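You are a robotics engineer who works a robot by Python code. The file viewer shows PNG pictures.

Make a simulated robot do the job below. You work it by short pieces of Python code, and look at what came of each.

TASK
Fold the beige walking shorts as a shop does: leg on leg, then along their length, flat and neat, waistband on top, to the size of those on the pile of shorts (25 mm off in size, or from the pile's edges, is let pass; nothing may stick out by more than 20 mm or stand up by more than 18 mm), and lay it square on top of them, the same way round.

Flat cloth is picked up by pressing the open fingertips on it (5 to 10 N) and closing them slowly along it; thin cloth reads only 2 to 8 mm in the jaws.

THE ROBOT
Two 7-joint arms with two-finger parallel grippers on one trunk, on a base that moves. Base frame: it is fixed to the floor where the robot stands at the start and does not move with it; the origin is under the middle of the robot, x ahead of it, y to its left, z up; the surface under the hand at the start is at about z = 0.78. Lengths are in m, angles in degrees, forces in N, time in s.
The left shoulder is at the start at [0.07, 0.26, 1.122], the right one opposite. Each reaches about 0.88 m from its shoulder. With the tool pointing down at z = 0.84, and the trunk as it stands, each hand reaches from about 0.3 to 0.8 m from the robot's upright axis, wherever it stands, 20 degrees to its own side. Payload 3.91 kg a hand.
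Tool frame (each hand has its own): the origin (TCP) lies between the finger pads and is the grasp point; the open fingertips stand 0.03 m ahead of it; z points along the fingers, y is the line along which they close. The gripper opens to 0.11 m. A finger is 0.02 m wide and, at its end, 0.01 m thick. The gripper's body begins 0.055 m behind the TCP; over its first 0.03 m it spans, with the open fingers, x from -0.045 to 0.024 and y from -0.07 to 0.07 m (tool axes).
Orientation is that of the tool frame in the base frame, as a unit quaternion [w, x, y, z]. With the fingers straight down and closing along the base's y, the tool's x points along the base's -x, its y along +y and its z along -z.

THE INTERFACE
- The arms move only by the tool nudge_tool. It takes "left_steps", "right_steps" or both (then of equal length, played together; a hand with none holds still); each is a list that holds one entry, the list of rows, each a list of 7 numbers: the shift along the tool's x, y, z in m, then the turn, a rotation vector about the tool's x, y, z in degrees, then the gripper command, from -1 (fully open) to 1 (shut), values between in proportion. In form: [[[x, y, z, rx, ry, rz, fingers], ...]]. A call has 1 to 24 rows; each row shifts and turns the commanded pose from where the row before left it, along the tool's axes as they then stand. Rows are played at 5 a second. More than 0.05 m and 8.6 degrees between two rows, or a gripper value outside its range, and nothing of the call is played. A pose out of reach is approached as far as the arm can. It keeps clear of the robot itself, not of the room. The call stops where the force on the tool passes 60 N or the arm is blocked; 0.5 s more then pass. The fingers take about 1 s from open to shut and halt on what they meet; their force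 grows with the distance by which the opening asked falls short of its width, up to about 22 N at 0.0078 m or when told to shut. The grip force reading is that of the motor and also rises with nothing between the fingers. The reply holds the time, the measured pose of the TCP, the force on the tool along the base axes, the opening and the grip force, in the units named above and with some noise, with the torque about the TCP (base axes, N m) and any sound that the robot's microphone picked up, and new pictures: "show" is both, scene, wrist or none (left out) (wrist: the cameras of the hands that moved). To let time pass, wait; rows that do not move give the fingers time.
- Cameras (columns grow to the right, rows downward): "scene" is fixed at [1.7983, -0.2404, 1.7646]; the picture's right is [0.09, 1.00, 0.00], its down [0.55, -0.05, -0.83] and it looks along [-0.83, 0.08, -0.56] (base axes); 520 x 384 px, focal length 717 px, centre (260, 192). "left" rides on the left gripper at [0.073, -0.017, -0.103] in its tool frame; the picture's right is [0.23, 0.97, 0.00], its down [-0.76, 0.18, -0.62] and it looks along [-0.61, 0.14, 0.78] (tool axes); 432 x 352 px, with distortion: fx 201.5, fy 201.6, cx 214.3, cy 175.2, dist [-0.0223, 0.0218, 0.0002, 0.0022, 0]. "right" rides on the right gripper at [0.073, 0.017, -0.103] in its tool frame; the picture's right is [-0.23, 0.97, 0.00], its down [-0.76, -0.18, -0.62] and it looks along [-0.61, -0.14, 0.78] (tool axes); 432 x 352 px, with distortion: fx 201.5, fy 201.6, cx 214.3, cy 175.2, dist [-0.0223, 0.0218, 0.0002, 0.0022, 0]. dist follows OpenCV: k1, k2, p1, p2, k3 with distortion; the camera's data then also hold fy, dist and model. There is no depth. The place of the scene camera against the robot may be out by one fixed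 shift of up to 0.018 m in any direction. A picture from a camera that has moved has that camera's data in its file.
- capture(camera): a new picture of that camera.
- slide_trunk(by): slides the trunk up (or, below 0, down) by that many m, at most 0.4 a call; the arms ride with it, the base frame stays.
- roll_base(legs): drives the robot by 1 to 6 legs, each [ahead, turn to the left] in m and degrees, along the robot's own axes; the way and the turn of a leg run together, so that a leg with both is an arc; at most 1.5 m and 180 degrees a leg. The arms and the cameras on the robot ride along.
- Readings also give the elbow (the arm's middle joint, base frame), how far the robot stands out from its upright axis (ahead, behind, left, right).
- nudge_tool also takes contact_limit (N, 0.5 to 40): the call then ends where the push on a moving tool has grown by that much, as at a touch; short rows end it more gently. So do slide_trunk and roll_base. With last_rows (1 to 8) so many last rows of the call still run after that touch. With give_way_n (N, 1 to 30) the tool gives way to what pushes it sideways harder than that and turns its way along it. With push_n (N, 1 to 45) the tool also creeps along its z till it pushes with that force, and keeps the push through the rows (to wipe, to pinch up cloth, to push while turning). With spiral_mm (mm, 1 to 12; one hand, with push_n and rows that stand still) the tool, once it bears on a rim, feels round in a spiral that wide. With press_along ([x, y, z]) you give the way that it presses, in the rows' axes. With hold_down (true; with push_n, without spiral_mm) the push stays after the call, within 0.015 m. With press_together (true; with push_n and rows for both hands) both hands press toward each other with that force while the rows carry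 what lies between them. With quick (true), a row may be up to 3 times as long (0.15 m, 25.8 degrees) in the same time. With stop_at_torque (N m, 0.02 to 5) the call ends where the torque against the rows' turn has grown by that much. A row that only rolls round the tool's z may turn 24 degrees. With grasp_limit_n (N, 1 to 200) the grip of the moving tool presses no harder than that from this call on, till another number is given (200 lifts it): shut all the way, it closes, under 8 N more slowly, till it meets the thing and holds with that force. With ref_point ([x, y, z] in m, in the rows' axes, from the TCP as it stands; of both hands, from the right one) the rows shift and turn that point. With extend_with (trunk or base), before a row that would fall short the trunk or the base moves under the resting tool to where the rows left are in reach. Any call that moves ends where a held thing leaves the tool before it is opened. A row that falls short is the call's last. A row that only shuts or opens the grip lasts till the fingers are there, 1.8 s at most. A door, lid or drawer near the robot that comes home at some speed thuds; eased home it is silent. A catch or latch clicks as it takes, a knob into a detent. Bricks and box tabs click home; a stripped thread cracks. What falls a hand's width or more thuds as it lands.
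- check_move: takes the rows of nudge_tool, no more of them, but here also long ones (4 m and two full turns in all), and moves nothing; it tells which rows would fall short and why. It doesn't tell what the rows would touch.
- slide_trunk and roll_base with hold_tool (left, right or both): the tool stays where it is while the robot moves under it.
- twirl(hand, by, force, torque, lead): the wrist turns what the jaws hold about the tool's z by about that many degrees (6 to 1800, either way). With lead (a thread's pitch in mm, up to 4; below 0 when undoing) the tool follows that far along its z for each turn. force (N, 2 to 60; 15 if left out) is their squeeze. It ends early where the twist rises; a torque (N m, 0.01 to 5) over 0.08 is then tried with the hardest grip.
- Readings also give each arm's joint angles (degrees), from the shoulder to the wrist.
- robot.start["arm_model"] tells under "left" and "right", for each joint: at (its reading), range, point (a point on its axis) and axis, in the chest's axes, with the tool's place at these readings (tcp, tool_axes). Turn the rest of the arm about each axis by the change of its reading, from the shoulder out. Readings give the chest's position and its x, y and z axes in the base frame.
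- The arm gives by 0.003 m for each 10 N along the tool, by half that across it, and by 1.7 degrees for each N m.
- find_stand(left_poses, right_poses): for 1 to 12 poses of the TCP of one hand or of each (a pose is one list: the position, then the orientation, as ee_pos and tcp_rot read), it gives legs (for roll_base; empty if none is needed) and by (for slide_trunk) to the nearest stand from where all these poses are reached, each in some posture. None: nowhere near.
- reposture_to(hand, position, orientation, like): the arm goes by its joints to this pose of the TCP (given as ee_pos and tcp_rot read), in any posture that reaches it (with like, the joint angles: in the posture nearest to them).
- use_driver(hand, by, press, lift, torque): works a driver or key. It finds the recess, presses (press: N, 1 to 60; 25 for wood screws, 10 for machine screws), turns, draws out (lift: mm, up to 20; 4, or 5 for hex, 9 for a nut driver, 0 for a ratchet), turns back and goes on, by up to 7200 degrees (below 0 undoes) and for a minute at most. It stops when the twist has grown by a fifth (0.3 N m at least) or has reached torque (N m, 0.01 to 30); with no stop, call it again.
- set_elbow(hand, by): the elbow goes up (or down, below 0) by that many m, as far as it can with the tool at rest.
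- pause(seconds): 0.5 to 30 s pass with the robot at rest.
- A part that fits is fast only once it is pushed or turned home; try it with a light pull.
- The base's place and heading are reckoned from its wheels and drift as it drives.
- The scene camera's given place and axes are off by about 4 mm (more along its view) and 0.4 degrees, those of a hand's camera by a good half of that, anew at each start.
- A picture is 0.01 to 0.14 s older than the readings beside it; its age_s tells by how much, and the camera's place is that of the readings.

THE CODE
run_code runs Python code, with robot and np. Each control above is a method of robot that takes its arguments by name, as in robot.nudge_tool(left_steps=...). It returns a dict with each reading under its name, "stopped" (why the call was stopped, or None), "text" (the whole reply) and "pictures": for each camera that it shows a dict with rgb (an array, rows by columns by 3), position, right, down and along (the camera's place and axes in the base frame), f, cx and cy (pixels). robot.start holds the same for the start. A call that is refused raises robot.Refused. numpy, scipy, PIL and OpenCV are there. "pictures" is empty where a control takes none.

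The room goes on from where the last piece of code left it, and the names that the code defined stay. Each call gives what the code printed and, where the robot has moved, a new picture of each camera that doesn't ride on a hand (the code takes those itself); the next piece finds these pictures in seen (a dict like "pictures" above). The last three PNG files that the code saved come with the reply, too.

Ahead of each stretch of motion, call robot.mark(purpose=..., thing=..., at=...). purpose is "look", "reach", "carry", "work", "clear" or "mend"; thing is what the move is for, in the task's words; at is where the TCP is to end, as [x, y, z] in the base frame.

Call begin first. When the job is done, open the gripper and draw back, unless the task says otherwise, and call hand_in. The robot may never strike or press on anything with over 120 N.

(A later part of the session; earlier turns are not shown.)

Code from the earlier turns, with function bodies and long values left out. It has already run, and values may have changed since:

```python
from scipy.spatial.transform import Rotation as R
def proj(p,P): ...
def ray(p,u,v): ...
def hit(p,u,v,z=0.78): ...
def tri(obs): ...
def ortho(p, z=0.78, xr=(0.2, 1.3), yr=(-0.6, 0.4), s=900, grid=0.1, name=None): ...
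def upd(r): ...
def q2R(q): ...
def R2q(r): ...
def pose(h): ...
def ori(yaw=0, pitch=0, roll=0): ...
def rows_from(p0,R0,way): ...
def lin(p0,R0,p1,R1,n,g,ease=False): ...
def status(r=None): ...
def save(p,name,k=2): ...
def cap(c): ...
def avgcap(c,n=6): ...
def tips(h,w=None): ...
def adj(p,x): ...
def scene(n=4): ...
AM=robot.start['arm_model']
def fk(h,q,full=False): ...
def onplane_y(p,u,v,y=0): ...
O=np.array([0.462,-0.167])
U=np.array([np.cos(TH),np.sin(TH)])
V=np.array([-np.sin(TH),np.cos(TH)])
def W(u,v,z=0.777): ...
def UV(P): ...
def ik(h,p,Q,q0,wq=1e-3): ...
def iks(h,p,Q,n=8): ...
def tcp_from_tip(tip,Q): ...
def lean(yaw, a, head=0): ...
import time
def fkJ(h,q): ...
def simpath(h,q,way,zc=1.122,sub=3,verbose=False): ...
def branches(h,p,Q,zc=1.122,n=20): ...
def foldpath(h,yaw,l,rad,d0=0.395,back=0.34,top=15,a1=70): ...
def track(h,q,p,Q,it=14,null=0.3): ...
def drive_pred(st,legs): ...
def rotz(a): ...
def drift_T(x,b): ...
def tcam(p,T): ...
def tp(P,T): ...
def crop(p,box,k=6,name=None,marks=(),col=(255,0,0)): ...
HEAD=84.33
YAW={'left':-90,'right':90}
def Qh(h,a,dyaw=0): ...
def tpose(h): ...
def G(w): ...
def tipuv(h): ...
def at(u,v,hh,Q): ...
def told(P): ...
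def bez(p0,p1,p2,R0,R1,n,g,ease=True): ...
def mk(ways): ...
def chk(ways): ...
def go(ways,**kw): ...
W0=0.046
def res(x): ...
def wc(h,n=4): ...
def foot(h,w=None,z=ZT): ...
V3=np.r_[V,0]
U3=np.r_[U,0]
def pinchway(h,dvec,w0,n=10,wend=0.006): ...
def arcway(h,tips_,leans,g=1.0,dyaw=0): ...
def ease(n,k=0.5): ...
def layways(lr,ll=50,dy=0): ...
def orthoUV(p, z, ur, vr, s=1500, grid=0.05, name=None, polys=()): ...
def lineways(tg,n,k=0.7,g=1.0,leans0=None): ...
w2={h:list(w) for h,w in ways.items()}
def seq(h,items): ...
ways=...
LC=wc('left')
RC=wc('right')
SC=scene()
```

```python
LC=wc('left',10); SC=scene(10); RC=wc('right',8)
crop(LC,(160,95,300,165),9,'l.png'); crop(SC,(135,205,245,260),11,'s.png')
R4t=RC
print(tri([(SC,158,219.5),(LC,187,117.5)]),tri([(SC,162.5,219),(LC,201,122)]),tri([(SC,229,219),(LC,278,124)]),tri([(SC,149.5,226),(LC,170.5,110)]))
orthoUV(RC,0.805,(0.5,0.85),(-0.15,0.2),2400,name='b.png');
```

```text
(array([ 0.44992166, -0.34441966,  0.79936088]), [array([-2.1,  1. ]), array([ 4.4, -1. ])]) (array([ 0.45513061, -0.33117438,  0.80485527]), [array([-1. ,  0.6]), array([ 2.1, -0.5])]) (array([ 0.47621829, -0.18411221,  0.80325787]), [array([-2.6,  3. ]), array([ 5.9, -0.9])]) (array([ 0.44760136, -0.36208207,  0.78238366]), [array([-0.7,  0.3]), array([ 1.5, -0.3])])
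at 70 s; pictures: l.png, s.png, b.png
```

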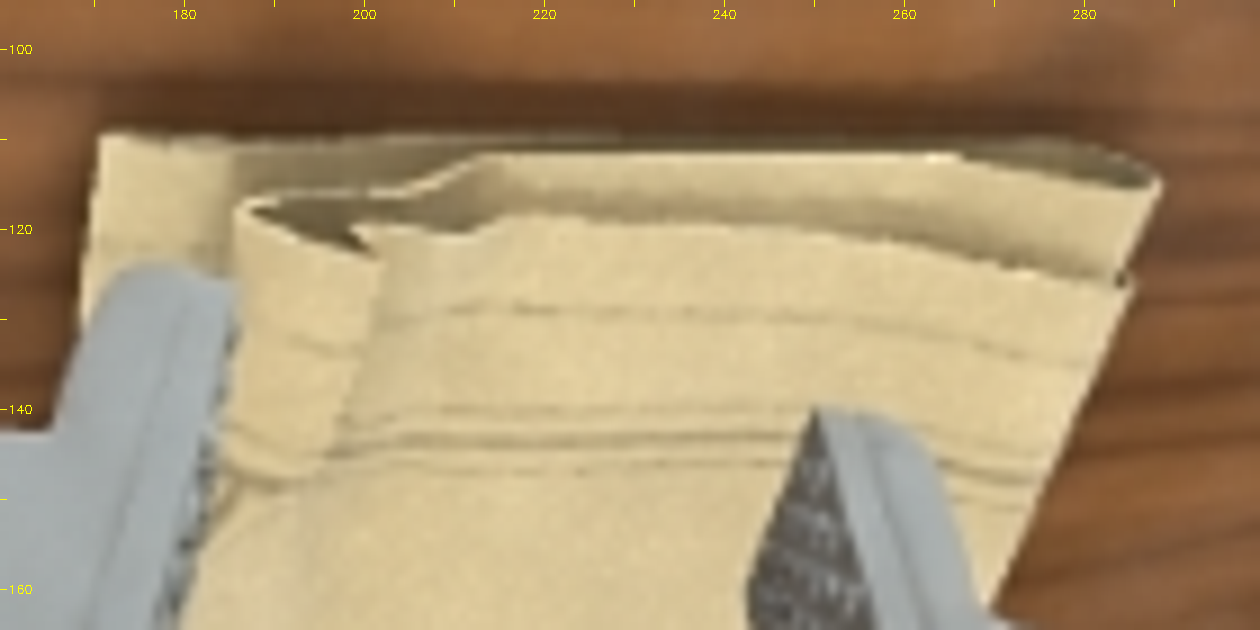

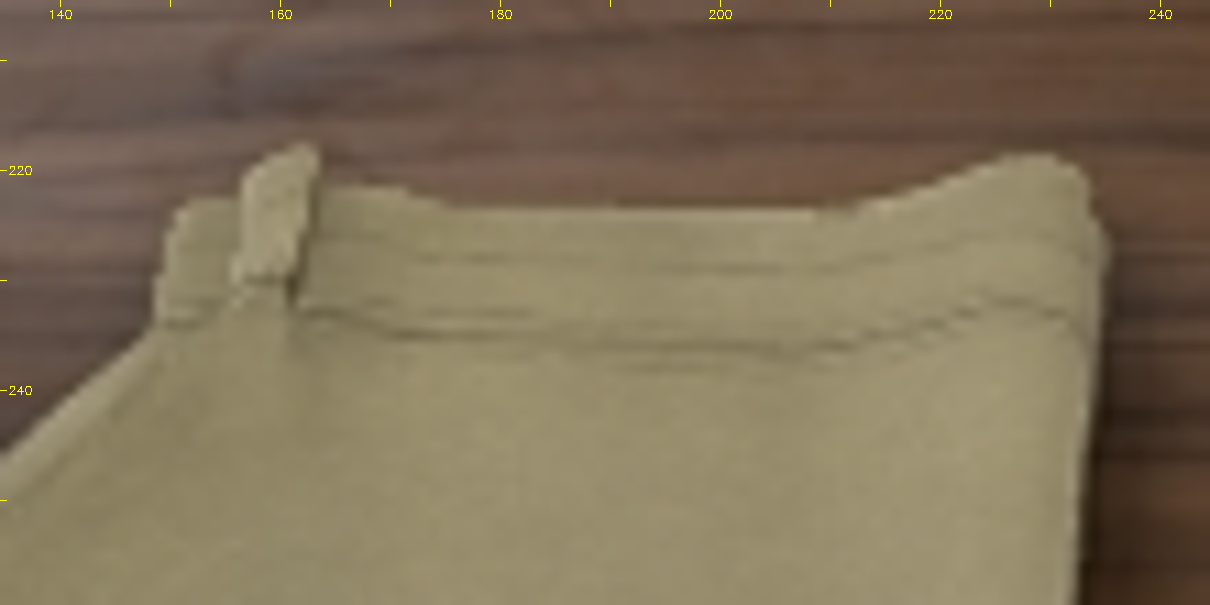

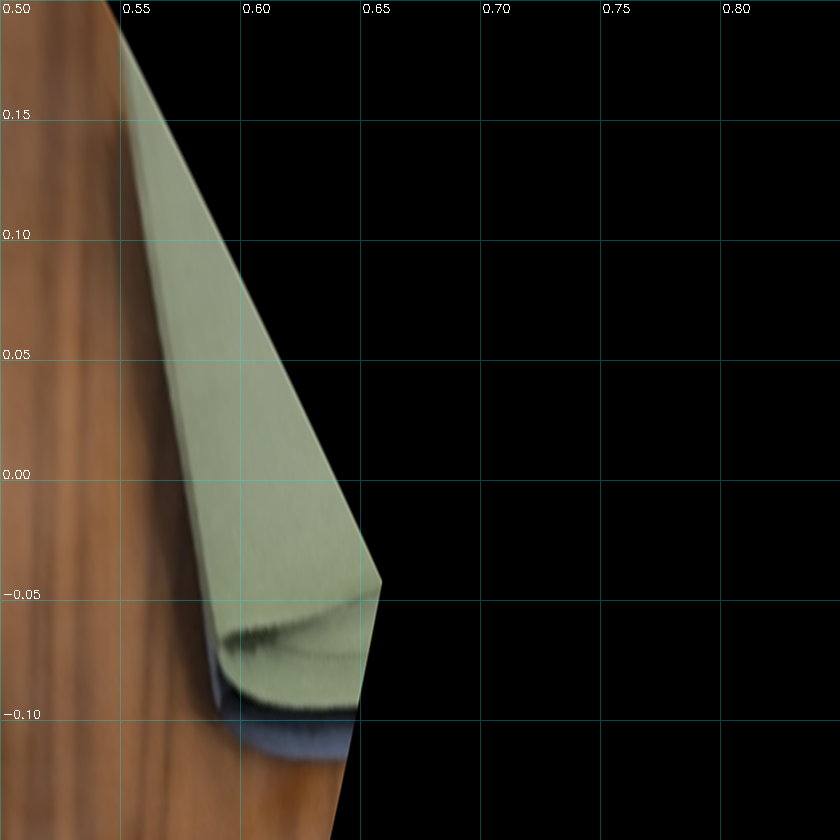

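```python
def rod(ax,a):
    K=np.array([[0,-ax[2],ax[1]],[ax[2],0,-ax[0]],[-ax[1],ax[0],0]])
    return np.eye(3)+np.sin(a)[:,None,None]*K+(1-np.cos(a))[:,None,None]*(K@K)
def fkB(h,q):
    m=AM[h];N=len(q);Rm=np.tile(np.eye(3),(N,1,1));t=np.zeros((N,3));pts=[];axs=[]
    for j in range(7):
        pt=np.array(m['point'][j]);ax=np.array(m['axis'][j]);ax=ax/np.linalg.norm(ax)
        pts.append(Rm@pt+t);axs.append(Rm@ax)
        Ri=rod(ax,np.radians(q[:,j]-m['at'][j])); t=t+np.einsum('nij,nj->ni',Rm,pt-Ri@pt);Rm=Rm@Ri
    p=Rm@np.array(m['tcp'])+t;Q=Rm@np.array(m['tool_axes']).T
    pts=np.stack(pts,1);axs=np.stack(axs,1)
    J=np.concatenate([np.cross(axs,p[:,None]-pts),0.3*axs],2).transpose(0,2,1)
    return p,Q,J,pts
def ikB(h,P,Qm,q0,it=70):
    lo,hi=np.array(AM[h]['range'],float).T; q=np.tile(np.array(q0,float),(len(P),1)) if np.ndim(q0)==1 else q0.copy()
    for i in range(it):
        p,Q,J,pts=fkB(h,q)
        e=np.c_[P-p,0.3*R.from_matrix(Qm@Q.transpose(0,2,1)).as_rotvec()]
        a,b_=np.exp(-(q-lo)/12),np.exp(-(hi-q)/12)
        g=(a-b_)*0.12*(i<it-8); lam=1e-4+0.02*(np.exp(-(q-lo)/1.5)+np.exp(-(hi-q)/1.5))
        A=J.transpose(0,2,1)@J+lam[:,:,None]*np.eye(7)
        dq=np.degrees(np.linalg.solve(A,(np.einsum('nij,ni->nj',J,e)+lam*g)[...,None])[...,0])
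        dq*=np.minimum(1,8/np.maximum(1e-9,np.abs(dq).max(1)))[:,None]
        q=np.clip(q+dq,lo+1,hi-1)
    p,Q,J,pts=fkB(h,q)
    err=np.linalg.norm(P-p,axis=1)+0.2*np.linalg.norm(R.from_matrix(Qm@Q.transpose(0,2,1)).as_rotvec(),axis=1)
    return q,err,np.minimum(q-lo,hi-q).min(1),p,Q,pts
def spheres(h,p,Q,pts):
    out=[];rad=[]
    def seg(a,b_,r_,n):
        for t in np.linspace(0,1,n): out.append(a+(b_-a)*t); rad.append(r_)
    T=lambda v:p+Q@np.array(v)
    seg(pts[:,2],pts[:,3],0.055,6); seg(pts[:,3],pts[:,4],0.045,6); seg(pts[:,4],pts[:,5],0.055,2); seg(pts[:,5],T([0,0,-0.11]),0.045,3)
    seg(T([-0.01,-0.045,-0.08]),T([-0.01,0.045,-0.08]),0.036,3); seg(T([0.085,0,-0.115]),T([0.085,0,-0.115]),0.032,1)
    return np.stack(out,1),np.array(rad)
Q0={'left':[115,30,-125,90,-62,10,50],'right':[115,20,-125,90,-62,10,70]}
def evalstands(st,poses,zc=1.122):
    # st: N x 3 (u,v,psi: heading left of V); poses: {hand:(tcp,R)} in the true frame
    xy=O+st[:,:1]*U+st[:,1:2]*V; Rb=R.from_euler('z',(HEAD+st[:,2])[:,None],degrees=True); o={}
    for h,(p,Q) in poses.items():
        P=Rb.inv().apply(np.c_[p[:2]-xy,np.full(len(st),p[2]-zc)]); o[h]=ikB(h,P,(Rb.inv()*Q).as_matrix(),Q0[h])
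    (sl,rl),(sr,rr_)=[spheres(h,*o[h][3:]) for h in('left','right')]
    gap=(np.linalg.norm(sl[:,:,None]-sr[:,None],axis=-1)-rl[:,None]-rr_[None]).min((1,2))
    cg=[]
    for s_,r_ in((sl,rl),(sr,rr_)):
        d=np.maximum(np.maximum(np.array([-0.1,-0.17,-0.185])-s_[:,2:],s_[:,2:]-np.array([0.13,0.17,0.08])),0); cg.append((np.linalg.norm(d,axis=-1)-r_[2:]).min(1))
    ok=np.maximum(o['left'][1],o['right'][1])<0.002
    mg=np.minimum(o['left'][2],o['right'][2])
    return np.where(ok,np.minimum(np.minimum(mg,gap*600),np.minimum(*cg)*600),-1),o,gap
def standok(st):
    ps=np.radians(st[:,2]); col=st[:,1]+0.114*np.abs(np.sin(ps))-0.055*np.cos(ps)
    return (col<-0.385)&(np.hypot(st[:,0]+0.07,st[:,1]+0.31)>0.345)&(np.hypot(st[:,0]-1.02,st[:,1]+0.31)>0.345)
def Q2(h,a,splay=0,rot=0):
    # closing along u; a>0: fingers point toward -u (wrist on the +u side); splay>0: wrist leans away from the other hand
    sg=1 if h=='right' else -1
    return rotz(HEAD+90+rot)*R.from_euler('y',-a,degrees=True)*R.from_euler('x',sg*splay,degrees=True)*ori(YAW[h])
print(np.round(Q2('right',0,8).apply([0,0,1])@V3,2),np.round(Q2('right',0).apply([1,0,0])@V3,2),np.round(Q2('left',0,8).apply([0,0,1])@V3,2),np.round(Q2('left',30).apply([0,0,1])@U3,2))
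def PP(n,f,a,sp=(5,5),rot=0): return {'left':(at(*n,Q2('left',a,sp[0],rot)),Q2('left',a,sp[0],rot)),'right':(at(*f,Q2('right',a,sp[1],rot)),Q2('right',a,sp[1],rot))}
keys={'g':PP((0.015,-0.18,0.005),(0.015,-0.02,0.005),0,(5,0)),
      'top':PP((0.27,-0.18,0.225),(0.27,-0.02,0.225),15,(5,0)),
      'end':PP((0.495,-0.18,0.03),(0.495,-0.02,0.03),38,(5,0))}
us=np.arange(0.3,0.91,0.05); vs=np.arange(-0.75,-0.39,0.05); pss=np.arange(0,71,10)
st=np.array([(u,v,p) for p in pss for v in vs for u in us])
def show(sc):
    sc=np.where(standok(st),sc,-2).reshape(len(pss),len(vs),len(us))
    print('      '+' | '.join(f'psi{p}'.ljust(len(us)) for p in pss))
    for j in range(len(vs))[::-1]:
        print(f'{vs[j]:.2f} '+' | '.join(''.join('#' if x==-2 else '.' if x<2 else str(min(9,int(x/2))) for x in sc[i,j]) for i in range(len(pss))))
t0=time.time(); RES={}
for k,p in keys.items():
    RES[k]=evalstands(st,p)[0]; print(k,'(u from 0.30 to 0.90 by 0.05)'); show(RES[k])
print(time.time()-t0)
```

```text
-0.14 1.0 0.14 -0.5
g (u from 0.30 to 0.90 by 0.05)
      psi0          | psi10         | psi20         | psi30         | psi40         | psi50         | psi60         | psi70        
-0.40 ........##### | ........##### | ........##### | .1......##### | ############# | ############# | ############# | #############
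-0.45 .........#### | .........#### | .........#### | .3.......#### | 375......#### | 89993....#### | ############# | #############
-0.50 .........#### | .........#### | .........#### | 22.......#### | 796......#### | 6999.....#### | 24567....#### | .........####
-0.55 ..........### | ..........### | ..........### | 61........### | 995.......### | 4688......### | ..221.....### | ..........###
-0.60 ...........## | ...........## | ...........## | 6..........## | 79.........## | 134........## | ...........## | ...........##
-0.65 ............. | ............. | ............. | ............. | 41........... | ............. | ............. | .............
-0.70 ............. | ............. | ............. | ............. | ............. | ............. | ............. | .............
-0.75 ............. | ............. | ............. | ............. | ............. | ............. | ............. | .............
top (u from 0.30 to 0.90 by 0.05)
      psi0          | psi10         | psi20         | psi30         | psi40         | psi50         | psi60         | psi70        
-0.40 ........##### | ........##### | ........##### | ........##### | ############# | ############# | ############# | #############
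-0.45 .........#### | .........#### | .........#### | .......3.#### | ......378#### | ....24799#### | ############# | #############
-0.50 .........#### | .........#### | .........#### | ......26.#### | ....13699#### | ....14689#### | ......134#### | .........####
-0.55 ..........### | ..........### | ......2...### | ....1365..### | ....358981### | .....13467### | ..........### | ..........###
-0.60 ...........## | ...........## | ....13.....## | ...35793...## | ....13575..## | .......123.## | ...........## | ...........##
-0.65 ............. | ............. | ..3451....... | ....354...... | ......23..... | ............. | ............. | .............
-0.70 ............. | ............. | ............. | ............. | ............. | ............. | ............. | .............
-0.75 ............. | ............. | ............. | ............. | ............. | ............. | ............. | .............
end (u from 0.30 to 0.90 by 0.05)
      psi0          | psi10         | psi20         | psi30         | psi40         | psi50         | psi60         | psi70        
-0.40 ........##### | ........##### | ........##### | ........##### | ############# | ############# | ############# | #############
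-0.45 .........#### | .........#### | .........#### | .........#### | .........#### | .........#### | ############# | #############
-0.50 .........#### | .........#### | .........#### | .........#### | .........#### | .........#### | .........#### | .........####
-0.55 ..........### | ..........### | ..........### | ..........### | ..........### | ..........### | ..........### | ..........###
-0.60 ...........## | ...........## | ...........## | ...........## | ...........## | ...........## | ...........## | ...........##
-0.65 ............. | ............. | ..........13. | ............3 | ............. | ............. | ............. | .............
-0.70 ............. | ............. | ..........1.. | ............. | ............. | ............. | ............. | .............
-0.75 ............. | ............. | ............. | ............. | ............. | ............. | ............. | .............
1.5904204845428467
at 70 s; pictures: none, as the robot has not moved
```

```python
for zc in(1.122,1.25):
  for a,sp in((38,(14,8)),(28,(14,8))):
    sc,o,gap=evalstands(st,PP((0.495,-0.18,0.03),(0.495,-0.02,0.03),a,sp),zc); print('end',zc,a,sp); show(sc)
# other order: left far, right near
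def Q2b(h,a,splay=0,rot=0):
    sg=1 if h=='left' else -1
    return rotz(HEAD+90+rot)*R.from_euler('y',-a,degrees=True)*R.from_euler('x',sg*splay,degrees=True)*ori(-YAW[h])
def PPb(n,f,a,sp=(5,5),rot=0): return {'right':(at(*n,Q2b('right',a,sp[0],rot)),Q2b('right',a,sp[0],rot)),'left':(at(*f,Q2b('left',a,sp[1],rot)),Q2b('left',a,sp[1],rot))}
st1,us1,pss1=st,us,pss
us=np.arange(0.0,0.61,0.05); pss=np.arange(10,-61,-10); st=np.array([(u,v,p) for p in pss for v in vs for u in us])
Q0s=dict(Q0); Q0={'left':[115,30,-125,90,-62,10,-30],'right':[115,20,-125,90,-62,10,-140]}
for k,p in dict(g=PPb((0.015,-0.18,0.005),(0.015,-0.02,0.005),0,(8,0)),top=PPb((0.27,-0.18,0.225),(0.27,-0.02,0.225),15,(10,0)),end=PPb((0.495,-0.18,0.03),(0.495,-0.02,0.03),35,(10,5))).items():
    print('B',k,'(u from 0 to 0.6)'); show(evalstands(st,p)[0])
st2,us2,pss2=st,us,pss; Q0b=Q0; Q0=Q0s; st,us,pss=st1,us1,pss1
```

```text
| .........#### | .........#### | .........#### | .........#### | .........####
-0.55 ..........### | ..........### | ..........### | ..........### | ..........### | ..........### | ..........### | ..........###
-0.60 ...........## | ...........## | ...........## | ...........## | ...........## | ...........## | ...........## | ...........##
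-0.65 ............. | ............. | ............. | ...........34 | ............2 | ............. | ............. | .............
-0.70 ............. | ............. | ............. | ...........2. | ............. | ............. | ............. | .............
-0.75 ............. | ............. | ............. | ............. | ............. | ............. | ............. | .............
end 1.122 28 (14, 8)
      psi0          | psi10         | psi20         | psi30         | psi40         | psi50         | psi60         | psi70        
-0.40 ........##### | ........##### | ........##### | ........##### | ############# | ############# | ############# | #############
-0.45 .........#### | .........#### | .........#### | .........#### | .........#### | .........#### | ############# | #############
-0.50 .........#### | .........#### | .........#### | .........#### | .........#### | .........#### | .........#### | .........####
-0.55 ..........### | ..........### | ..........### | ..........### | ..........### | ..........### | ..........### | ..........###
-0.60 ...........## | ...........## | ...........## | ...........## | ..........1## | ...........## | ...........## | ...........##
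-0.65 ............. | ............. | ............. | .........145. | ...........25 | ............. | ............. | .............
-0.70 ............. | ............. | .........4... | ..........2.. | ............3 | ............. | ............. | .............
-0.75 ............. | ............. | ............. | ............. | ............. | ............. | ............. | .............
end 1.25 38 (14, 8)
      psi0          | psi10         | psi20         | psi30         | psi40         | psi50         | psi60         | psi70        
-0.40 ........##### | ........##### | ........##### | ........##### | ############# | ############# | ############# | #############
-0.45 .........#### | .........#### | .........#### | .........#### | .........#### | .........#### | ############# | #############
-0.50 .........#### | .........#### | .........#### | .........#### | .........#### | .........#### | .........#### | .........####
-0.55 ..........### | ..........### | ..........### | ..........### | ..........### | ..........### | .........1### | ..........###
-0.60 ...........## | ...........## | ...........## | ...........## | ...........## | .........13## | ...........## | ...........##
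-0.65 ............. | ............. | ............. | ...........3. | .........3413 | ...........23 | ............. | .............
-0.70 ............. | ............. | ......1...... | ........246.. | ..........13. | ............. | ............. | .............
-0.75 ............. | ............. | ............. | ............. | ............. | ............. | ............. | .............
end 1.25 28 (14, 8)
      psi0          | psi10         | psi20         | psi30         | psi40         | psi50         | psi60         | psi70        
-0.40 ........##### | ........##### | ........##### | ........##### | ############# | ############# | ############# | #############
-0.45 .........#### | .........#### | .........#### | .........#### | .........#### | .........#### | ############# | #############
-0.50 .........#### | .........#### | .........#### | .........#### | .........#### | .........#### | .........#### | .........####
-0.55 ..........### | ..........### | ..........### | ..........### | ..........### | ..........### | ..........### | ..........###
-0.60 ...........## | ...........## | ...........## | ..........4## | ...........## | ...........## | ...........## | ...........##
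-0.65 ............. | ............. | .........2... | .........14.. | ........1..35 | ..........123 | ............. | .............
-0.70 ............. | ............. | ............. | .......13.... | ..........24. | ............. | ............. | .............
-0.75 ............. | ............. | ............. | ............. | ............. | ............. | ............. | .............
B g (u from 0 to 0.6)
      psi10         | psi0          | psi-10        | psi-20        | psi-30        | psi-40        | psi-50        | psi-60       
-0.40 ######....... | ######....... | ######....... | ######....... | ######....... | ############# | ############# | #############
-0.45 #####........ | #####........ | #####........ | #####........ | #####........ | #####........ | #####........ | #############
-0.50 #####........ | #####........ | #####........ | #####........ | #####........ | #####........ | #####........ | #####........
-0.55 ####......... | ####......... | ####......... | ####......... | ####......... | ####......... | ####......... | ####.........
-0.60 ###42........ | ###.......... | ###.......... | ###.......... | ###.......... | ###.......... | ###.......... | ###..........
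-0.65 ............. | .53.......... | 2............ | ............. | ............. | ............. | ............. | .............
-0.70 ............. | ............. | ............. | ............. | ............. | ............. | ............. | .............
-0.75 ............. | ............. | ............. | ............. | ............. | ............. | ............. | .............
B top (u from 0 to 0.6)
      psi10         | psi0          | psi-10        | psi-20        | psi-30        | psi-40        | psi-50        | psi-60       
-0.40 ######....... | ######....... | ######....... | ######....... | ######....... | ############# | ############# | #############
-0.45 #####..1441.. | #####........ | #####1....... | #####2....... | #####1....... | #####........ | #####........ | #############
-0.50 #####..3662.. | #####14852... | #####5862.... | #####962..... | #####63...... | #####2....... | #####........ | #####........
-0.55 ####....474.. | ####..3763... | ####26863.... | ####5662..... | ####442...... | ####2........ | ####......... | ####.........
-0.60 ###.......... | ###....453... | ###..4562.... | ###24542..... | ###232....... | ###.......... | ###.......... | ###..........
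-0.65 ............. | ............. | .......32.... | .....33...... | ....1........ | ............. | ............. | .............
-0.70 ............. | ............. | ............. | ............. | ............. | ............. | ............. | .............
-0.75 ............. | ............. | ............. | ............. | ............. | ............. | ............. | .............
B end (u from 0 to 0.6)
      psi10         | psi0          | psi-10        | psi-20        | psi-30        | psi-40        | psi-50        | psi-60       
-0.40 ######....... | ######....... | ######....... | ######....... | ######...1... | ############# | ############# | #############
-0.45 #####........ | #####........ | #####......2. | #####....131. | #####........ | #####........ | #####........ | #############
-0.50 #####........ | #####........ | #####......34 | #####......33 | #####........ | #####........ | #####........ | #####........
-0.55 ####......... | ####......... | ####.......13 | ####.......22 | ####......... | ####......... | ####......... | ####.........
-0.60 ###.......... | ###.......... | ###.......... | ###.......... | ###.......... | ###.......... | ###.......... | ###..........
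-0.65 ............. | ............. | ............. | ............. | ............. | ............. | ............. | .............
-0.70 ............. | ............. | ............. | ............. | ............. | ............. | ............. | .............
-0.75 ............. | ............. | ............. | ............. | ............. | ............. | ............. | .............
at 70 s; pictures: none, as the robot has not moved
```

```python
def PP(n,f,a,sp=(5,5),rot=0):
    a=(a,a) if np.isscalar(a) else a
    return {'left':(at(*n,Q2('left',a[0],sp[0],rot)),Q2('left',a[0],sp[0],rot)),'right':(at(*f,Q2('right',a[1],sp[1],rot)),Q2('right',a[1],sp[1],rot))}
us=np.arange(0.4,0.91,0.05); vs=np.arange(-0.75,-0.39,0.05); pss=np.arange(0,61,10)
st=np.array([(u,v,p) for p in pss for v in vs for u in us])
for zc,a,sp in((1.122,(10,35),(8,5)),(1.122,(0,30),(8,5)),(1.22,(10,35),(8,5))):
    sc,o,gap=evalstands(st,PP((0.495,-0.18,0.03),(0.495,-0.02,0.03),a,sp),zc); print('end',zc,a,sp,'u from .4'); show(sc)
for k,p in dict(cg=PP((0.285,-0.25,0.01),(0.285,-0.025,0.01),0,(0,0)),ctd=PP((0.82,0.0,0.27),(0.785,0.22,0.27),-20,(0,0),9),cend=PP((0.62,-0.035,0.055),(0.585,0.185,0.055),(-35,-25),(0,0),9)).items():
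    print(k); show(evalstands(st,p,1.122)[0])
```

```text
end 1.122 (10, 35) (8, 5) u from .4
      psi0        | psi10       | psi20       | psi30       | psi40       | psi50       | psi60      
-0.40 ......##### | ......##### | ......##### | ......##### | ########### | ########### | ###########
-0.45 .......#### | .......#### | .......#### | .......#### | .......#### | .......#### | ###########
-0.50 .......#### | .......#### | .......#### | .......#### | .......#### | .......#### | .......####
-0.55 ........### | ........### | ........### | ........### | ......24### | .......1### | ........###
-0.60 .........## | .........## | ........3## | ......246## | ......136## | ........1## | .........##
-0.65 ........... | ........... | ......2463. | .....146998 | .......1357 | ........... | ...........
-0.70 ........... | .....13.... | ....14783.. | ......2479. | .........12 | ........... | ...........
-0.75 ........... | ...24...... | .....25.... | ........2.. | ........... | ........... | ...........
end 1.122 (0, 30) (8, 5) u from .4
      psi0        | psi10       | psi20       | psi30       | psi40       | psi50       | psi60      
-0.40 ......##### | ......##### | ......##### | ......##### | ########### | ########### | ###########
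-0.45 .......#### | .......#### | .......#### | .......#### | .......#### | ......1#### | ###########
-0.50 .......#### | .......#### | .......#### | .......#### | ......1#### | ......3#### | .......####
-0.55 ........### | ........### | ........### | .......3### | .....347### | ......14### | ........###
-0.60 .........## | .........## | .......36## | ....13469## | .....1469## | .......13## | .........##
-0.65 ........... | .......2... | ....23467.. | ....1479995 | ......24689 | ........... | ...........
-0.70 ........... | .111231.... | ...25788... | .....25795. | ........234 | ........... | ...........
-0.75 ........... | ..36....... | ....363.... | .......3... | ........... | ........... | ...........
end 1.22 (10, 35) (8, 5) u from .4
      psi0        | psi10       | psi20       | psi30       | psi40       | psi50       | psi60      
-0.40 ......##### | ......##### | ......##### | ......##### | ########### | ########### | ###########
-0.45 .......#### | .......#### | .......#### | .......#### | .......#### | .......#### | ###########
-0.50 .......#### | .......#### | .......#### | .......#### | .......#### | .......#### | .......####
-0.55 ........### | ........### | ........### | .......3### | ......25### | ........### | ........###
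-0.60 .........## | .........## | .......35## | .....2578## | .......36## | ........1## | .........##
-0.65 ........... | ........... | ....24576.. | ......3689. | .......1357 | ........... | ...........
-0.70 ........... | ...334..... | ....1475... | ......146.. | .........2. | ........... | ...........
-0.75 ........... | ........... | .....1..... | .......1... | ........... | ........... | ...........
cg
      psi0        | psi10       | psi20       | psi30       | psi40       | psi50       | psi60      
-0.40 ......##### | ......##### | ......##### | ......##### | ########### | ########### | ###########
-0.45 .......#### | .......#### | .......#### | .......#### | ....272#### | ...2799#### | ###########
-0.50 .......#### | .......#### | .......#### | ....1..#### | ...1582#### | ..36999#### | ...3579####
-0.55 ........### | ........### | ........### | ...14...### | ..2588..### | ..35799.### | ...13456###
-0.60 .........## | .........## | .........## | ..242....## | .35895...## | ..13577..## | .....111.##
-0.65 ........... | ........... | ........... | 3455....... | .1368...... | ....23..... | ...........
-0.70 ........... | ........... | 3.......... | 144........ | ...3....... | ........... | ...........
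-0.75 ........... | ........... | ........... | ........... | ........... | ........... | ...........
ctd
      psi0        | psi10       | psi20       | psi30       | psi40       | psi50       | psi60      
-0.40 ......##### | ......##### | ......##### | ......##### | ########### | ########### | ###########
-0.45 .......#### | .......#### | .......#### | .......#### | .......#### | .......#### | ###########
-0.50 .......#### | .......#### | .......#### | .......#### | .......#### | .......#### | .......####
-0.55 ........### | ........### | ........### | ........### | ........### | ........### | ........###
-0.60 .........## | .........## | .........## | .........## | .........## | .........## | .........##
-0.65 ........... | ........... | ........... | ........... | ........... | ........... | ...........
-0.70 ........... | ........... | ........... | ........... | ........... | ........... | ...........
-0.75 ........... | ........... | ........... | ........... | ........... | ........... | ...........
cend
      psi0        | psi10       | psi20       | psi30       | psi40       | psi50       | psi60      
-0.40 ......##### | ......##### | ......##### | .....1##### | ########### | ########### | ###########
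-0.45 .......#### | .......#### | .......#### | ...243.#### | ....143#### | ......1#### | ###########
-0.50 .......#### | 13.....#### | ..32...#### | ...13..#### | .....1.#### | .......#### | .......####
-0.55 ........### | ........### | ........### | ........### | ........### | ........### | ........###
-0.60 .........## | .........## | .........## | .........## | .........## | .........## | .........##
-0.65 ........... | ........... | ........... | ........... | ........... | ........... | ...........
-0.70 ........... | ........... | ........... | ........... | ........... | ........... | ...........
-0.75 ........... | ........... | ........... | ........... | ........... | ........... | ...........
at 70 s; pictures: none, as the robot has not moved
```

```python
def Q3(a,splay=0,rot=0):
    # closing along u, camera toward +v; a>0: wrist on the +u side; splay>0: wrist toward +v
    return rotz(HEAD+90+rot)*R.from_euler('y',-a,degrees=True)*R.from_euler('x',splay,degrees=True)*ori(90)
def PB(n,f,a,sp=(5,5),rot=0):
    a=(a,a) if np.isscalar(a) else a
    qn,qf=Q3(a[0],-sp[0],rot),Q3(a[1],sp[1],rot)
    return {'right':(at(*n,qn),qn),'left':(at(*f,qf),qf)}
us=np.arange(0.0,0.61,0.05); pss=np.arange(10,-61,-10); st=np.array([(u,v,p) for p in pss for v in vs for u in us])
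Q0=dict(left=[115,30,-125,90,-62,10,-20],right=[115,20,-125,90,-62,10,0])
KB=dict(g=PB((0.015,-0.18,0.008),(0.015,-0.02,0.008),-8,(12,2)),top=PB((0.27,-0.18,0.225),(0.27,-0.02,0.225),10,(14,0)),end=PB((0.495,-0.18,0.03),(0.495,-0.02,0.03),(25,10),(12,3)),
  cg=PB((0.285,-0.25,0.012),(0.285,-0.025,0.012),-12,(3,0)),ctd=PB((0.82,0.0,0.27),(0.785,0.22,0.27),-35,(10,-10),9),cend=PB((0.62,-0.035,0.055),(0.585,0.185,0.055),(-25,-35),(0,0),9))
for k,p in KB.items():
    print('B',k,'(u from 0 to 0.6)'); show(evalstands(st,p)[0])
```

```text
B g (u from 0 to 0.6)
      psi10         | psi0          | psi-10        | psi-20        | psi-30        | psi-40        | psi-50        | psi-60       
-0.40 ######....... | ######....... | ######....... | ######....... | ######....... | ############# | ############# | #############
-0.45 #####........ | #####........ | #####........ | #####........ | #####........ | #####........ | #####........ | #############
-0.50 #####........ | #####........ | #####........ | #####........ | #####........ | #####........ | #####........ | #####........
-0.55 ####......... | ####......... | ####......... | ####......... | ####......... | ####......... | ####......... | ####.........
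-0.60 ###1......... | ###.......... | ###.......... | ###.......... | ###.......... | ###.......... | ###.......... | ###..........
-0.65 ............. | 53........... | 2............ | ............. | ............. | ............. | ............. | .............
-0.70 ............. | ............. | 2............ | ............. | ............. | ............. | ............. | .............
-0.75 ............. | ............. | ............. | ............. | ............. | ............. | ............. | .............
B top (u from 0 to 0.6)
      psi10         | psi0          | psi-10        | psi-20        | psi-30        | psi-40        | psi-50        | psi-60       
-0.40 ######....... | ######....... | ######....... | ######....... | ######....... | ############# | ############# | #############
-0.45 #####..352... | #####.252.... | #####153..... | #####44...... | #####51...... | #####2....... | #####........ | #############
-0.50 #####.1563... | #####1573.... | #####574..... | #####841..... | #####41...... | #####1....... | #####........ | #####........
-0.55 ####...3652.. | ####.26841... | ####59841.... | ####984...... | ####74....... | ####3........ | ####......... | ####.........
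-0.60 ###......2... | ###...3651... | ###.26741.... | ###5674...... | ###663....... | ###42........ | ###.......... | ###..........
-0.65 ............. | ............. | ......44..... | ....353...... | ...441....... | ..32......... | .1........... | .............
-0.70 ............. | ............. | ............. | ......1...... | ....1........ | ............. | ............. | .............
-0.75 ............. | ............. | ............. | ............. | ............. | ............. | ............. | .............
B end (u from 0 to 0.6)
      psi10         | psi0          | psi-10        | psi-20        | psi-30        | psi-40        | psi-50        | psi-60       
-0.40 ######....... | ######....... | ######....... | ######....... | ######...1... | ############# | ############# | #############
-0.45 #####........ | #####......12 | #####.....131 | #####....242. | #####433454.. | #####877852.. | #####99941... | #############
-0.50 #####.......4 | #####.....145 | #####....2463 | #####.3346741 | #####6889851. | #####999952.. | #####99852... | #####8641....
-0.55 ####.......14 | ####......478 | ####....36985 | ####..2699952 | ####.5999852. | ####7999841.. | ####88863.... | ####6531.....
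-0.60 ###.........1 | ###.......168 | ###......6886 | ###....588852 | ###..2788841. | ###.478863... | ###577531.... | ###111.......
-0.65 ............. | ...........16 | .........2676 | ........67752 | ......37763.. | .....57641... | ....432...... | .............
-0.70 ............. | ............. | ...........35 | .........364. | ........641.. | ......43..... | ............. | .............
-0.75 ............. | ............. | ............. | ...........2. | .........1... | ............. | ............. | .............
B cg (u from 0 to 0.6)
      psi10         | psi0          | psi-10        | psi-20        | psi-30        | psi-40        | psi-50        | psi-60       
-0.40 ######....... | ######....... | ######....... | ######....... | ######....... | ############# | ############# | #############
-0.45 #####........ | #####........ | #####........ | #####........ | #####........ | #####........ | #####........ | #############
-0.50 #####11...... | #####1....... | #####........ | #####........ | #####........ | #####........ | #####........ | #####........
-0.55 ####1432..... | ####431...... | ####3........ | ####......... | ####......... | ####......... | ####......... | ####.........
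-0.60 ###..153..... | ###1642...... | ###742....... | ###41........ | ###.......... | ###.......... | ###.......... | ###..........
-0.65 ......142.... | ....263...... | ..2752....... | .7741........ | 853.......... | 41........... | ............. | .............
-0.70 ............. | ............. | ...352....... | ..63......... | 542.......... | 1............ | ............. | .............
-0.75 ............. | ............. | ............. | ...1......... | .2........... | ............. | ............. | .............
B ctd (u from 0 to 0.6)
      psi10         | psi0          | psi-10        | psi-20        | psi-30        | psi-40        | psi-50        | psi-60       
-0.40 ######....... | ######.....24 | ######....577 | ######..37874 | ######.688641 | ############# | ############# | #############
-0.45 #####........ | #####.......3 | #####.....277 | #####....6763 | #####..47752. | #####.88531.. | #####5421.... | #############
-0.50 #####........ | #####........ | #####......46 | #####....3642 | #####...753.. | #####..43.... | #####........ | #####........
-0.55 ####......... | ####......... | ####........3 | ####.......3. | ####.....3... | ####......... | ####......... | ####.........
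-0.60 ###.......... | ###.......... | ###.......... | ###.......... | ###.......... | ###.......... | ###.......... | ###..........
-0.65 ............. | ............. | ............. | ............. | ............. | ............. | ............. | .............
-0.70 ............. | ............. | ............. | ............. | ............. | ............. | ............. | .............
-0.75 ............. | ............. | ............. | ............. | ............. | ............. | ............. | .............
B cend (u from 0 to 0.6)
      psi10         | psi0          | psi-10        | psi-20        | psi-30        | psi-40        | psi-50        | psi-60       
-0.40 ######...1464 | ######.23653. | ######57742.. | ######7741... | ######631.... | ############# | ############# | #############
-0.45 #####.....485 | #####...5863. | #####.47752.. | #####77741... | #####753..... | #####31...... | #####........ | #############
-0.50 #####......35 | #####....564. | #####..5752.. | #####4763.... | #####641..... | #####1....... | #####........ | #####........
-0.55 ####......... | ####......13. | ####....54... | ####..442.... | ####.42...... | ####......... | ####......... | ####.........
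-0.60 ###.......... | ###.......... | ###.......... | ###.......... | ###.......... | ###.......... | ###.......... | ###..........
-0.65 ............. | ............. | ............. | ............. | ............. | ............. | ............. | .............
-0.70 ............. | ............. | ............. | ............. | ............. | ............. | ............. | .............
-0.75 ............. | ............. | ............. | ............. | ............. | ............. | ............. | .............
at 70 s; pictures: none, as the robot has not moved
```

```python
us=np.arange(-0.1,0.36,0.04); vs=np.arange(-0.72,-0.49,0.03); pss=np.arange(30,-21,-10); st=np.array([(u,v,p) for p in pss for v in vs for u in us])
for zc,a,sp in((1.122,(-5,-8),(12,2)),(1.22,(-5,-8),(12,2)),(1.05,(-5,-8),(12,2)),(1.122,(0,-8),(6,4))):
    print('B g',zc,a,sp,'(u from -0.1 by 0.04)'); sc,o,gap=evalstands(st,PB((0.015,-0.178,0.008),(0.015,-0.022,0.008),a,sp),zc); show(sc)
st_=np.array([(0.06,-0.65,0),(0.14,-0.62,10),(0.2,-0.58,15),(0.2,-0.58,25)])
sc,o,gap=evalstands(st_,PB((0.015,-0.178,0.008),(0.015,-0.022,0.008),(-5,-8),(12,2)),1.122)
for i in range(len(st_)): print(st_[i],round(sc[i],1),'gap',round(gap[i],3),[(np.round(o[h][0][i]),round(o[h][1][i],3)) for h in o])
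```

```text
B g 1.122 (-5, -8) (12, 2) (u from -0.1 by 0.04)
      psi30        | psi20        | psi10        | psi0         | psi-10       | psi-20      
-0.51 ########32.. | ########.... | ########.... | ########.... | ########.... | ########....
-0.54 ########1... | ########.... | ########.... | ########.... | ########.... | ########....
-0.57 #######..... | #######32... | #######..... | #######..... | #######..... | #######.....
-0.60 ######...... | ######...... | ######3..... | ######...... | ######...... | ######......
-0.63 ####........ | ####........ | ####2431.... | ####41...... | ####........ | ####........
-0.66 ............ | ............ | ............ | ..2642...... | 5742........ | 53..........
-0.69 ............ | ............ | ............ | ............ | .642........ | 42..........
-0.72 ............ | ............ | ............ | ............ | ............ | 41..........
B g 1.22 (-5, -8) (12, 2) (u from -0.1 by 0.04)
      psi30        | psi20        | psi10        | psi0         | psi-10       | psi-20      
-0.51 ########31.. | ########.... | ########.... | ########.... | ########.... | ########....
-0.54 ########.... | ########.... | ########.... | ########.... | ########.... | ########....
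-0.57 #######..... | #######32... | #######..... | #######..... | #######..... | #######.....
-0.60 ######...... | ######...... | ######3..... | ######...... | ######...... | ######......
-0.63 ####........ | ####........ | ####........ | ####41...... | ####........ | ####........
-0.66 ............ | ............ | ............ | ....32...... | 2742........ | 53..........
-0.69 ............ | ............ | ............ | ............ | ..32........ | 42..........
-0.72 ............ | ............ | ............ | ............ | ............ | .1..........
B g 1.05 (-5, -8) (12, 2) (u from -0.1 by 0.04)
      psi30        | psi20        | psi10        | psi0         | psi-10       | psi-20      
-0.51 ########42.. | ########.... | ########.... | ########.... | ########.... | ########....
-0.54 ########2... | ########1... | ########.... | ########.... | ########.... | ########....
-0.57 #######..... | #######42... | #######..... | #######..... | #######..... | #######.....
-0.60 ######...... | ######...... | ######31.... | ######...... | ######...... | ######......
-0.63 ####........ | ####........ | ####3631.... | ####42...... | ####........ | ####........
-0.66 ............ | ............ | ............ | ..3642...... | 6752........ | 53..........
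-0.69 ............ | ............ | ............ | ............ | 2742........ | 42..........
-0.72 ............ | ............ | ............ | ............ | ...2........ | 41..........
B g 1.122 (0, -8) (6, 4) (u from -0.1 by 0.04)
      psi30        | psi20        | psi10        | psi0         | psi-10       | psi-20      
-0.51 ########542. | ########2... | ########.... | ########.... | ########.... | ########....
-0.54 ########.... | ########31.. | ########.... | ########.... | ########.... | ########....
-0.57 #######..... | #######642.. | #######2.... | #######..... | #######..... | #######.....
-0.60 ######...... | ######...... | ######53.... | ######1..... | ######...... | ######......
-0.63 ####........ | ####........ | ####1232.... | ####631..... | ####2....... | ####........
-0.66 ............ | ............ | ............ | ..25631..... | 46641....... | 641.........
-0.69 ............ | ............ | ............ | ............ | .5631....... | 53..........
-0.72 ............ | ............ | ............ | ............ | ............ | 42..........
[ 0.06 -0.65  0.  ] 8.5 gap 0.033 [(array([ 102.,  -15., -116.,   93.,  -69.,   -0.,   16.]), np.float64(0.0)), (array([  97.,   -1., -122.,   57.,  -59.,   28.,  -26.]), np.float64(0.0))]
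[ 0.14 -0.62 10.  ] 7.1 gap 0.028 [(array([ 101.,  -16., -114.,   93.,  -73.,    1.,   28.]), np.float64(0.0)), (array([  97.,   -4., -122.,   58.,  -59.,   29.,  -32.]), np.float64(0.0))]
[ 0.2  -0.58 15.  ] 1.8 gap 0.033 [(array([  95.,  -20., -107.,   88.,  -82.,   -2.,   32.]), np.float64(0.0)), (array([  98.,    0., -120.,   68.,  -59.,   25.,  -33.]), np.float64(0.0))]
[ 0.2  -0.58 25.  ] -6.4 gap -0.011 [(array([ 105.,  -13., -120.,  102.,  -67.,    4.,   47.]), np.float64(0.0)), (array([  96.,  -18., -126.,   47.,  -59.,   37.,  -42.]), np.float64(0.0))]
at 70 s; pictures: none, as the robot has not moved
```

```python
def f2pose(s,sp=(8,3)):
    # s 0..2 along the triangle
    if s<=1: u=0.04+0.23*s; hh=0.01+0.215*s; a=(-3+10*s,-8+13*s)
    else: u=0.27+0.225*(s-1); hh=0.225-0.195*(s-1); a=(7+25*(s-1),5+12*(s-1))
    return PB((u,-0.178,hh),(u,-0.022,hh),a,sp)
psis=np.arange(30,-61,-5)
for uv_ in((0.19,-0.56),(0.16,-0.59),(0.22,-0.53)):
  for zc in(1.122,):
    print(uv_,zc); print('      '+' '.join(f'{p:3d}' for p in psis))
    s_=np.array([(uv_[0],uv_[1],p) for p in psis])
    print('grasp '+' '.join('  .' if x<2 else f'{x:3.0f}' for x in evalstands(s_,PB((0.015,-0.178,0.008),(0.015,-0.022,0.008),(-3,-8),(8,3)),zc)[0]))
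    for s in np.arange(0,2.01,0.2):
        print(f'{s:.1f}   '+' '.join('  .' if x<2 else f'{x:3.0f}' for x in evalstands(s_,f2pose(s),zc)[0]))
    print('cg    '+' '.join('  .' if x<2 else f'{x:3.0f}' for x in evalstands(s_,KB['cg'],zc)[0]))
```

```text
(0.19, -0.56) 1.122
       30  25  20  15  10   5   0  -5 -10 -15 -20 -25 -30 -35 -40 -45 -50 -55 -60
grasp   .   3   9   6   .   .   .   .   .   .   .   .   .   .   .   .   .   .   .
0.0     .   3  11   8   4   .   .   .   .   .   .   .   .   .   .   .   .   .   .
0.2     .   .   6  14  10   7   4   .   .   .   .   .   .   .   .   .   .   .   .
0.4     .   .   .   6  13  14  10   7   4   .   .   .   .   .   .   .   .   .   .
0.6     .   .   .   .   5  12  14  14  11   8   4   .   .   .   .   .   .   .   .
0.8     .   .   .   .   .   .   9  14  14  14  13   9   5   .   .   .   .   .   .
1.0     .   .   .   .   .   .   .   5  12  14  14  14  13   9   5   .   .   .   .
1.2     .   .   .   .   .   .   .   .   2  11  15  15  15  15  12   8   3   .   .
1.4     .   .   .   .   .   .   .   .   .   .   8  15  15  15  15  15   9   4   .
1.6     .   .   .   .   .   .   .   .   .   .   .   5  14  15  16  16  15  10   4
1.8     .   .   .   .   .   .   .   .   .   .   .   .   .   9  12  14  15  14   7
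2.0     .   .   .   .   .   .   .   .   .   .   .   .   .   .   .   8  11  13   9
cg      .   .   .   .   .   6  10  10   8   6   3   .   .   .   .   .   .   .   .
(0.16, -0.59) 1.122
       30  25  20  15  10   5   0  -5 -10 -15 -20 -25 -30 -35 -40 -45 -50 -55 -60
grasp   .   .   .  10   6   .   .   .   .   .   .   .   .   .   .   .   .   .   .
0.0     .   .   .  12   8   5   .   .   .   .   .   .   .   .   .   .   .   .   .
0.2     .   .   .   6  14  11   8   4   .   .   .   .   .   .   .   .   .   .   .
0.4     .   .   .   .   5  13  14  11   7   4   .   .   .   .   .   .   .   .   .
0.6     .   .   .   .   .   3  12  14  14  11   7   3   .   .   .   .   .   .   .
0.8     .   .   .   .   .   .   .   8  14  14  14  11   7   3   .   .   .   .   .
1.0     .   .   .   .   .   .   .   .   3  12  14  14  14  10   6   .   .   .   .
1.2     .   .   .   .   .   .   .   .   .   .  11  14  15  15  13   8   2   .   .
1.4     .   .   .   .   .   .   .   .   .   .   .   8  12  14  15  14   9   3   .
1.6     .   .   .   .   .   .   .   .   .   .   .   .   .  10  12  13  14   7   .
1.8     .   .   .   .   .   .   .   .   .   .   .   .   .   .   .   9  11  10   2
2.0     .   .   .   .   .   .   .   .   .   .   .   .   .   .   .   .   .   8   2
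cg      .   .   .   .   .   .   7  15  13  10   7   4   .   .   .   .   .   .   .
(0.22, -0.53) 1.122
       30  25  20  15  10   5   0  -5 -10 -15 -20 -25 -30 -35 -40 -45 -50 -55 -60
grasp   5   8   5   .   .   .   .   .   .   .   .   .   .   .   .   .   .   .   .
0.0     5  10   7   3   .   .   .   .   .   .   .   .   .   .   .   .   .   .   .
0.2     .   7  12   9   6   2   .   .   .   .   .   .   .   .   .   .   .   .   .
0.4     .   .   7  13  12   9   6   2   .   .   .   .   .   .   .   .   .   .   .
0.6     .   .   .   6  12  14  14  10   7   4   .   .   .   .   .   .   .   .   .
0.8     .   .   .   .   3   9  14  14  14  13   9   5   .   .   .   .   .   .   .
1.0     .   .   .   .   .   .   6  12  14  14  14  14  11   7   3   .   .   .   .
1.2     .   .   .   .   .   .   .   4   9  14  15  15  15  15  11   6   2   .   .
1.4     .   .   .   .   .   .   .   .   .   8  14  15  15  15  15  14   9   5   .
1.6     .   .   .   .   .   .   .   .   .   .   5  13  16  16  16  16  16  11   6
1.8     .   .   .   .   .   .   .   .   .   .   .   .  10  16  16  17  17  16  10
2.0     .   .   .   .   .   .   .   .   .   .   .   .   .   5  12  14  15  15  13
cg      .   .   .   .   2   6   8   6   4   .   .   .   .   .   .   .   .   .   .
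at 70 s; pictures: none, as the robot has not moved
```

```python
items=[(-0.01,-0.185,0.105,24,0.035),(0.005,-0.16,0.085,17,0.022),(0.017,-0.14,0.06,11,0.012),(0.023,-0.130,0.036,7,0.004),(0.024,-0.131,0.019,5,0.0),(0.024,-0.139,0.0125,5,0),
       (0.024,-0.151,0.012,5,0),(0.024,-0.163,0.012,5,0),(0.024,-0.175,0.012,5,0),(0.024,-0.187,0.012,5,0),(0.024,-0.199,0.013,5,0),(0.023,-0.212,0.018,6,0),(0.018,-0.226,0.04,8,0.01),(0.01,-0.232,0.075,10,0.025),(0.0,-0.23,0.11,12,W0)]
ways={'left':seq('left',items)}
chk(ways)
robot.mark(purpose='work',thing='smooth the hooked waist corner of the beige shorts',at=told(ways['left'][10][0]))
r=go(ways); time.sleep(0.5)
LC=wc('left',8); SC=scene(10)
crop(LC,(120,60,340,180),6,'l.png'); crop(SC,(135,205,245,260),11,'s.png');
```

```text
left_steps 15 max step 0.037 7.0
every row is in reach
stopped: None
left tip [-0.0013 -0.2298  0.1101] F [0.3, 0.0, 0.0] w 0.0456 gf 0.1 J [112.5, 41.2, -116.9, 99.3, -68.1, 5.3, 51.1]
right tip [ 0.5179 -0.3198  0.1142] F [-0.4, 0.1, 0.5] w 0.0459 gf 0.0 J [129.5, 12.1, -132.8, 140.8, -52.8, -15.3, 122.7]
["left joints allow a turn about the tool's z of: [230.0, -120.0]"]
at 74 s; pictures: scene, l.png, s.png
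```

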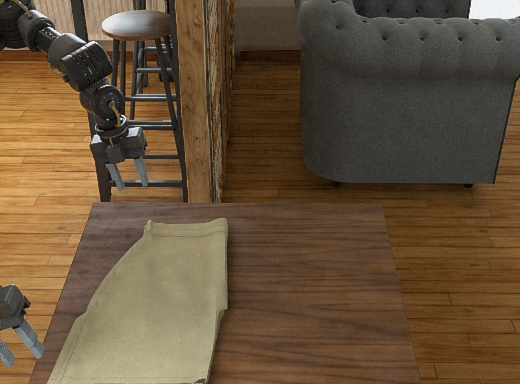

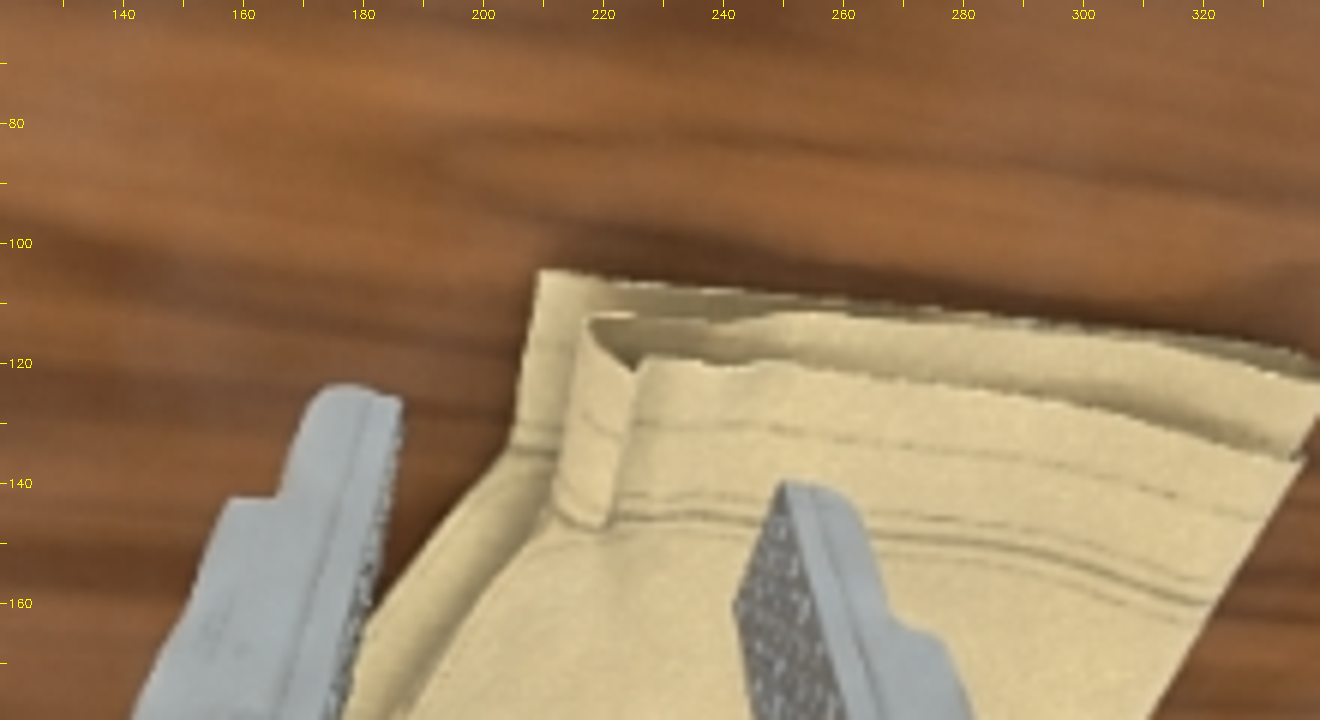

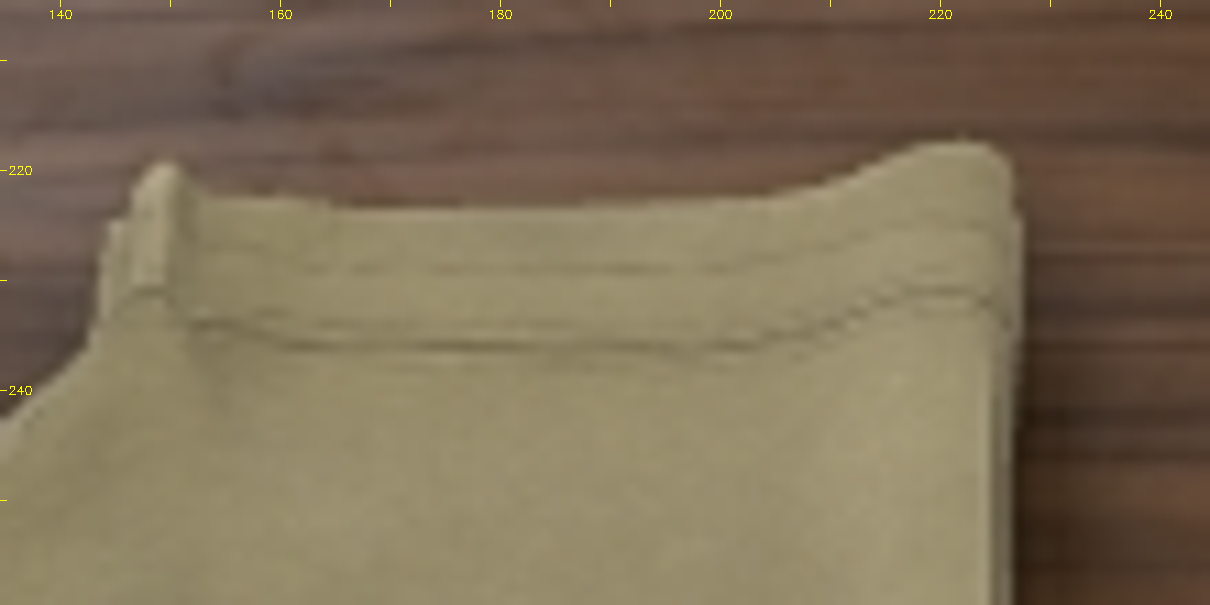

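```python
RC=wc('right',8)
orthoUV(SC,0.786,(-0.05,0.55),(-0.38,0.07),2000,name='a.png')
orthoUV(RC,0.785,(0.30,0.65),(-0.38,0.07),2000,name='b.png')
orthoUV(LC,0.785,(-0.08,0.2),(-0.32,0.07),2400,name='c.png');
```

```text
at 74 s; pictures: a.png, b.png, c.png
```

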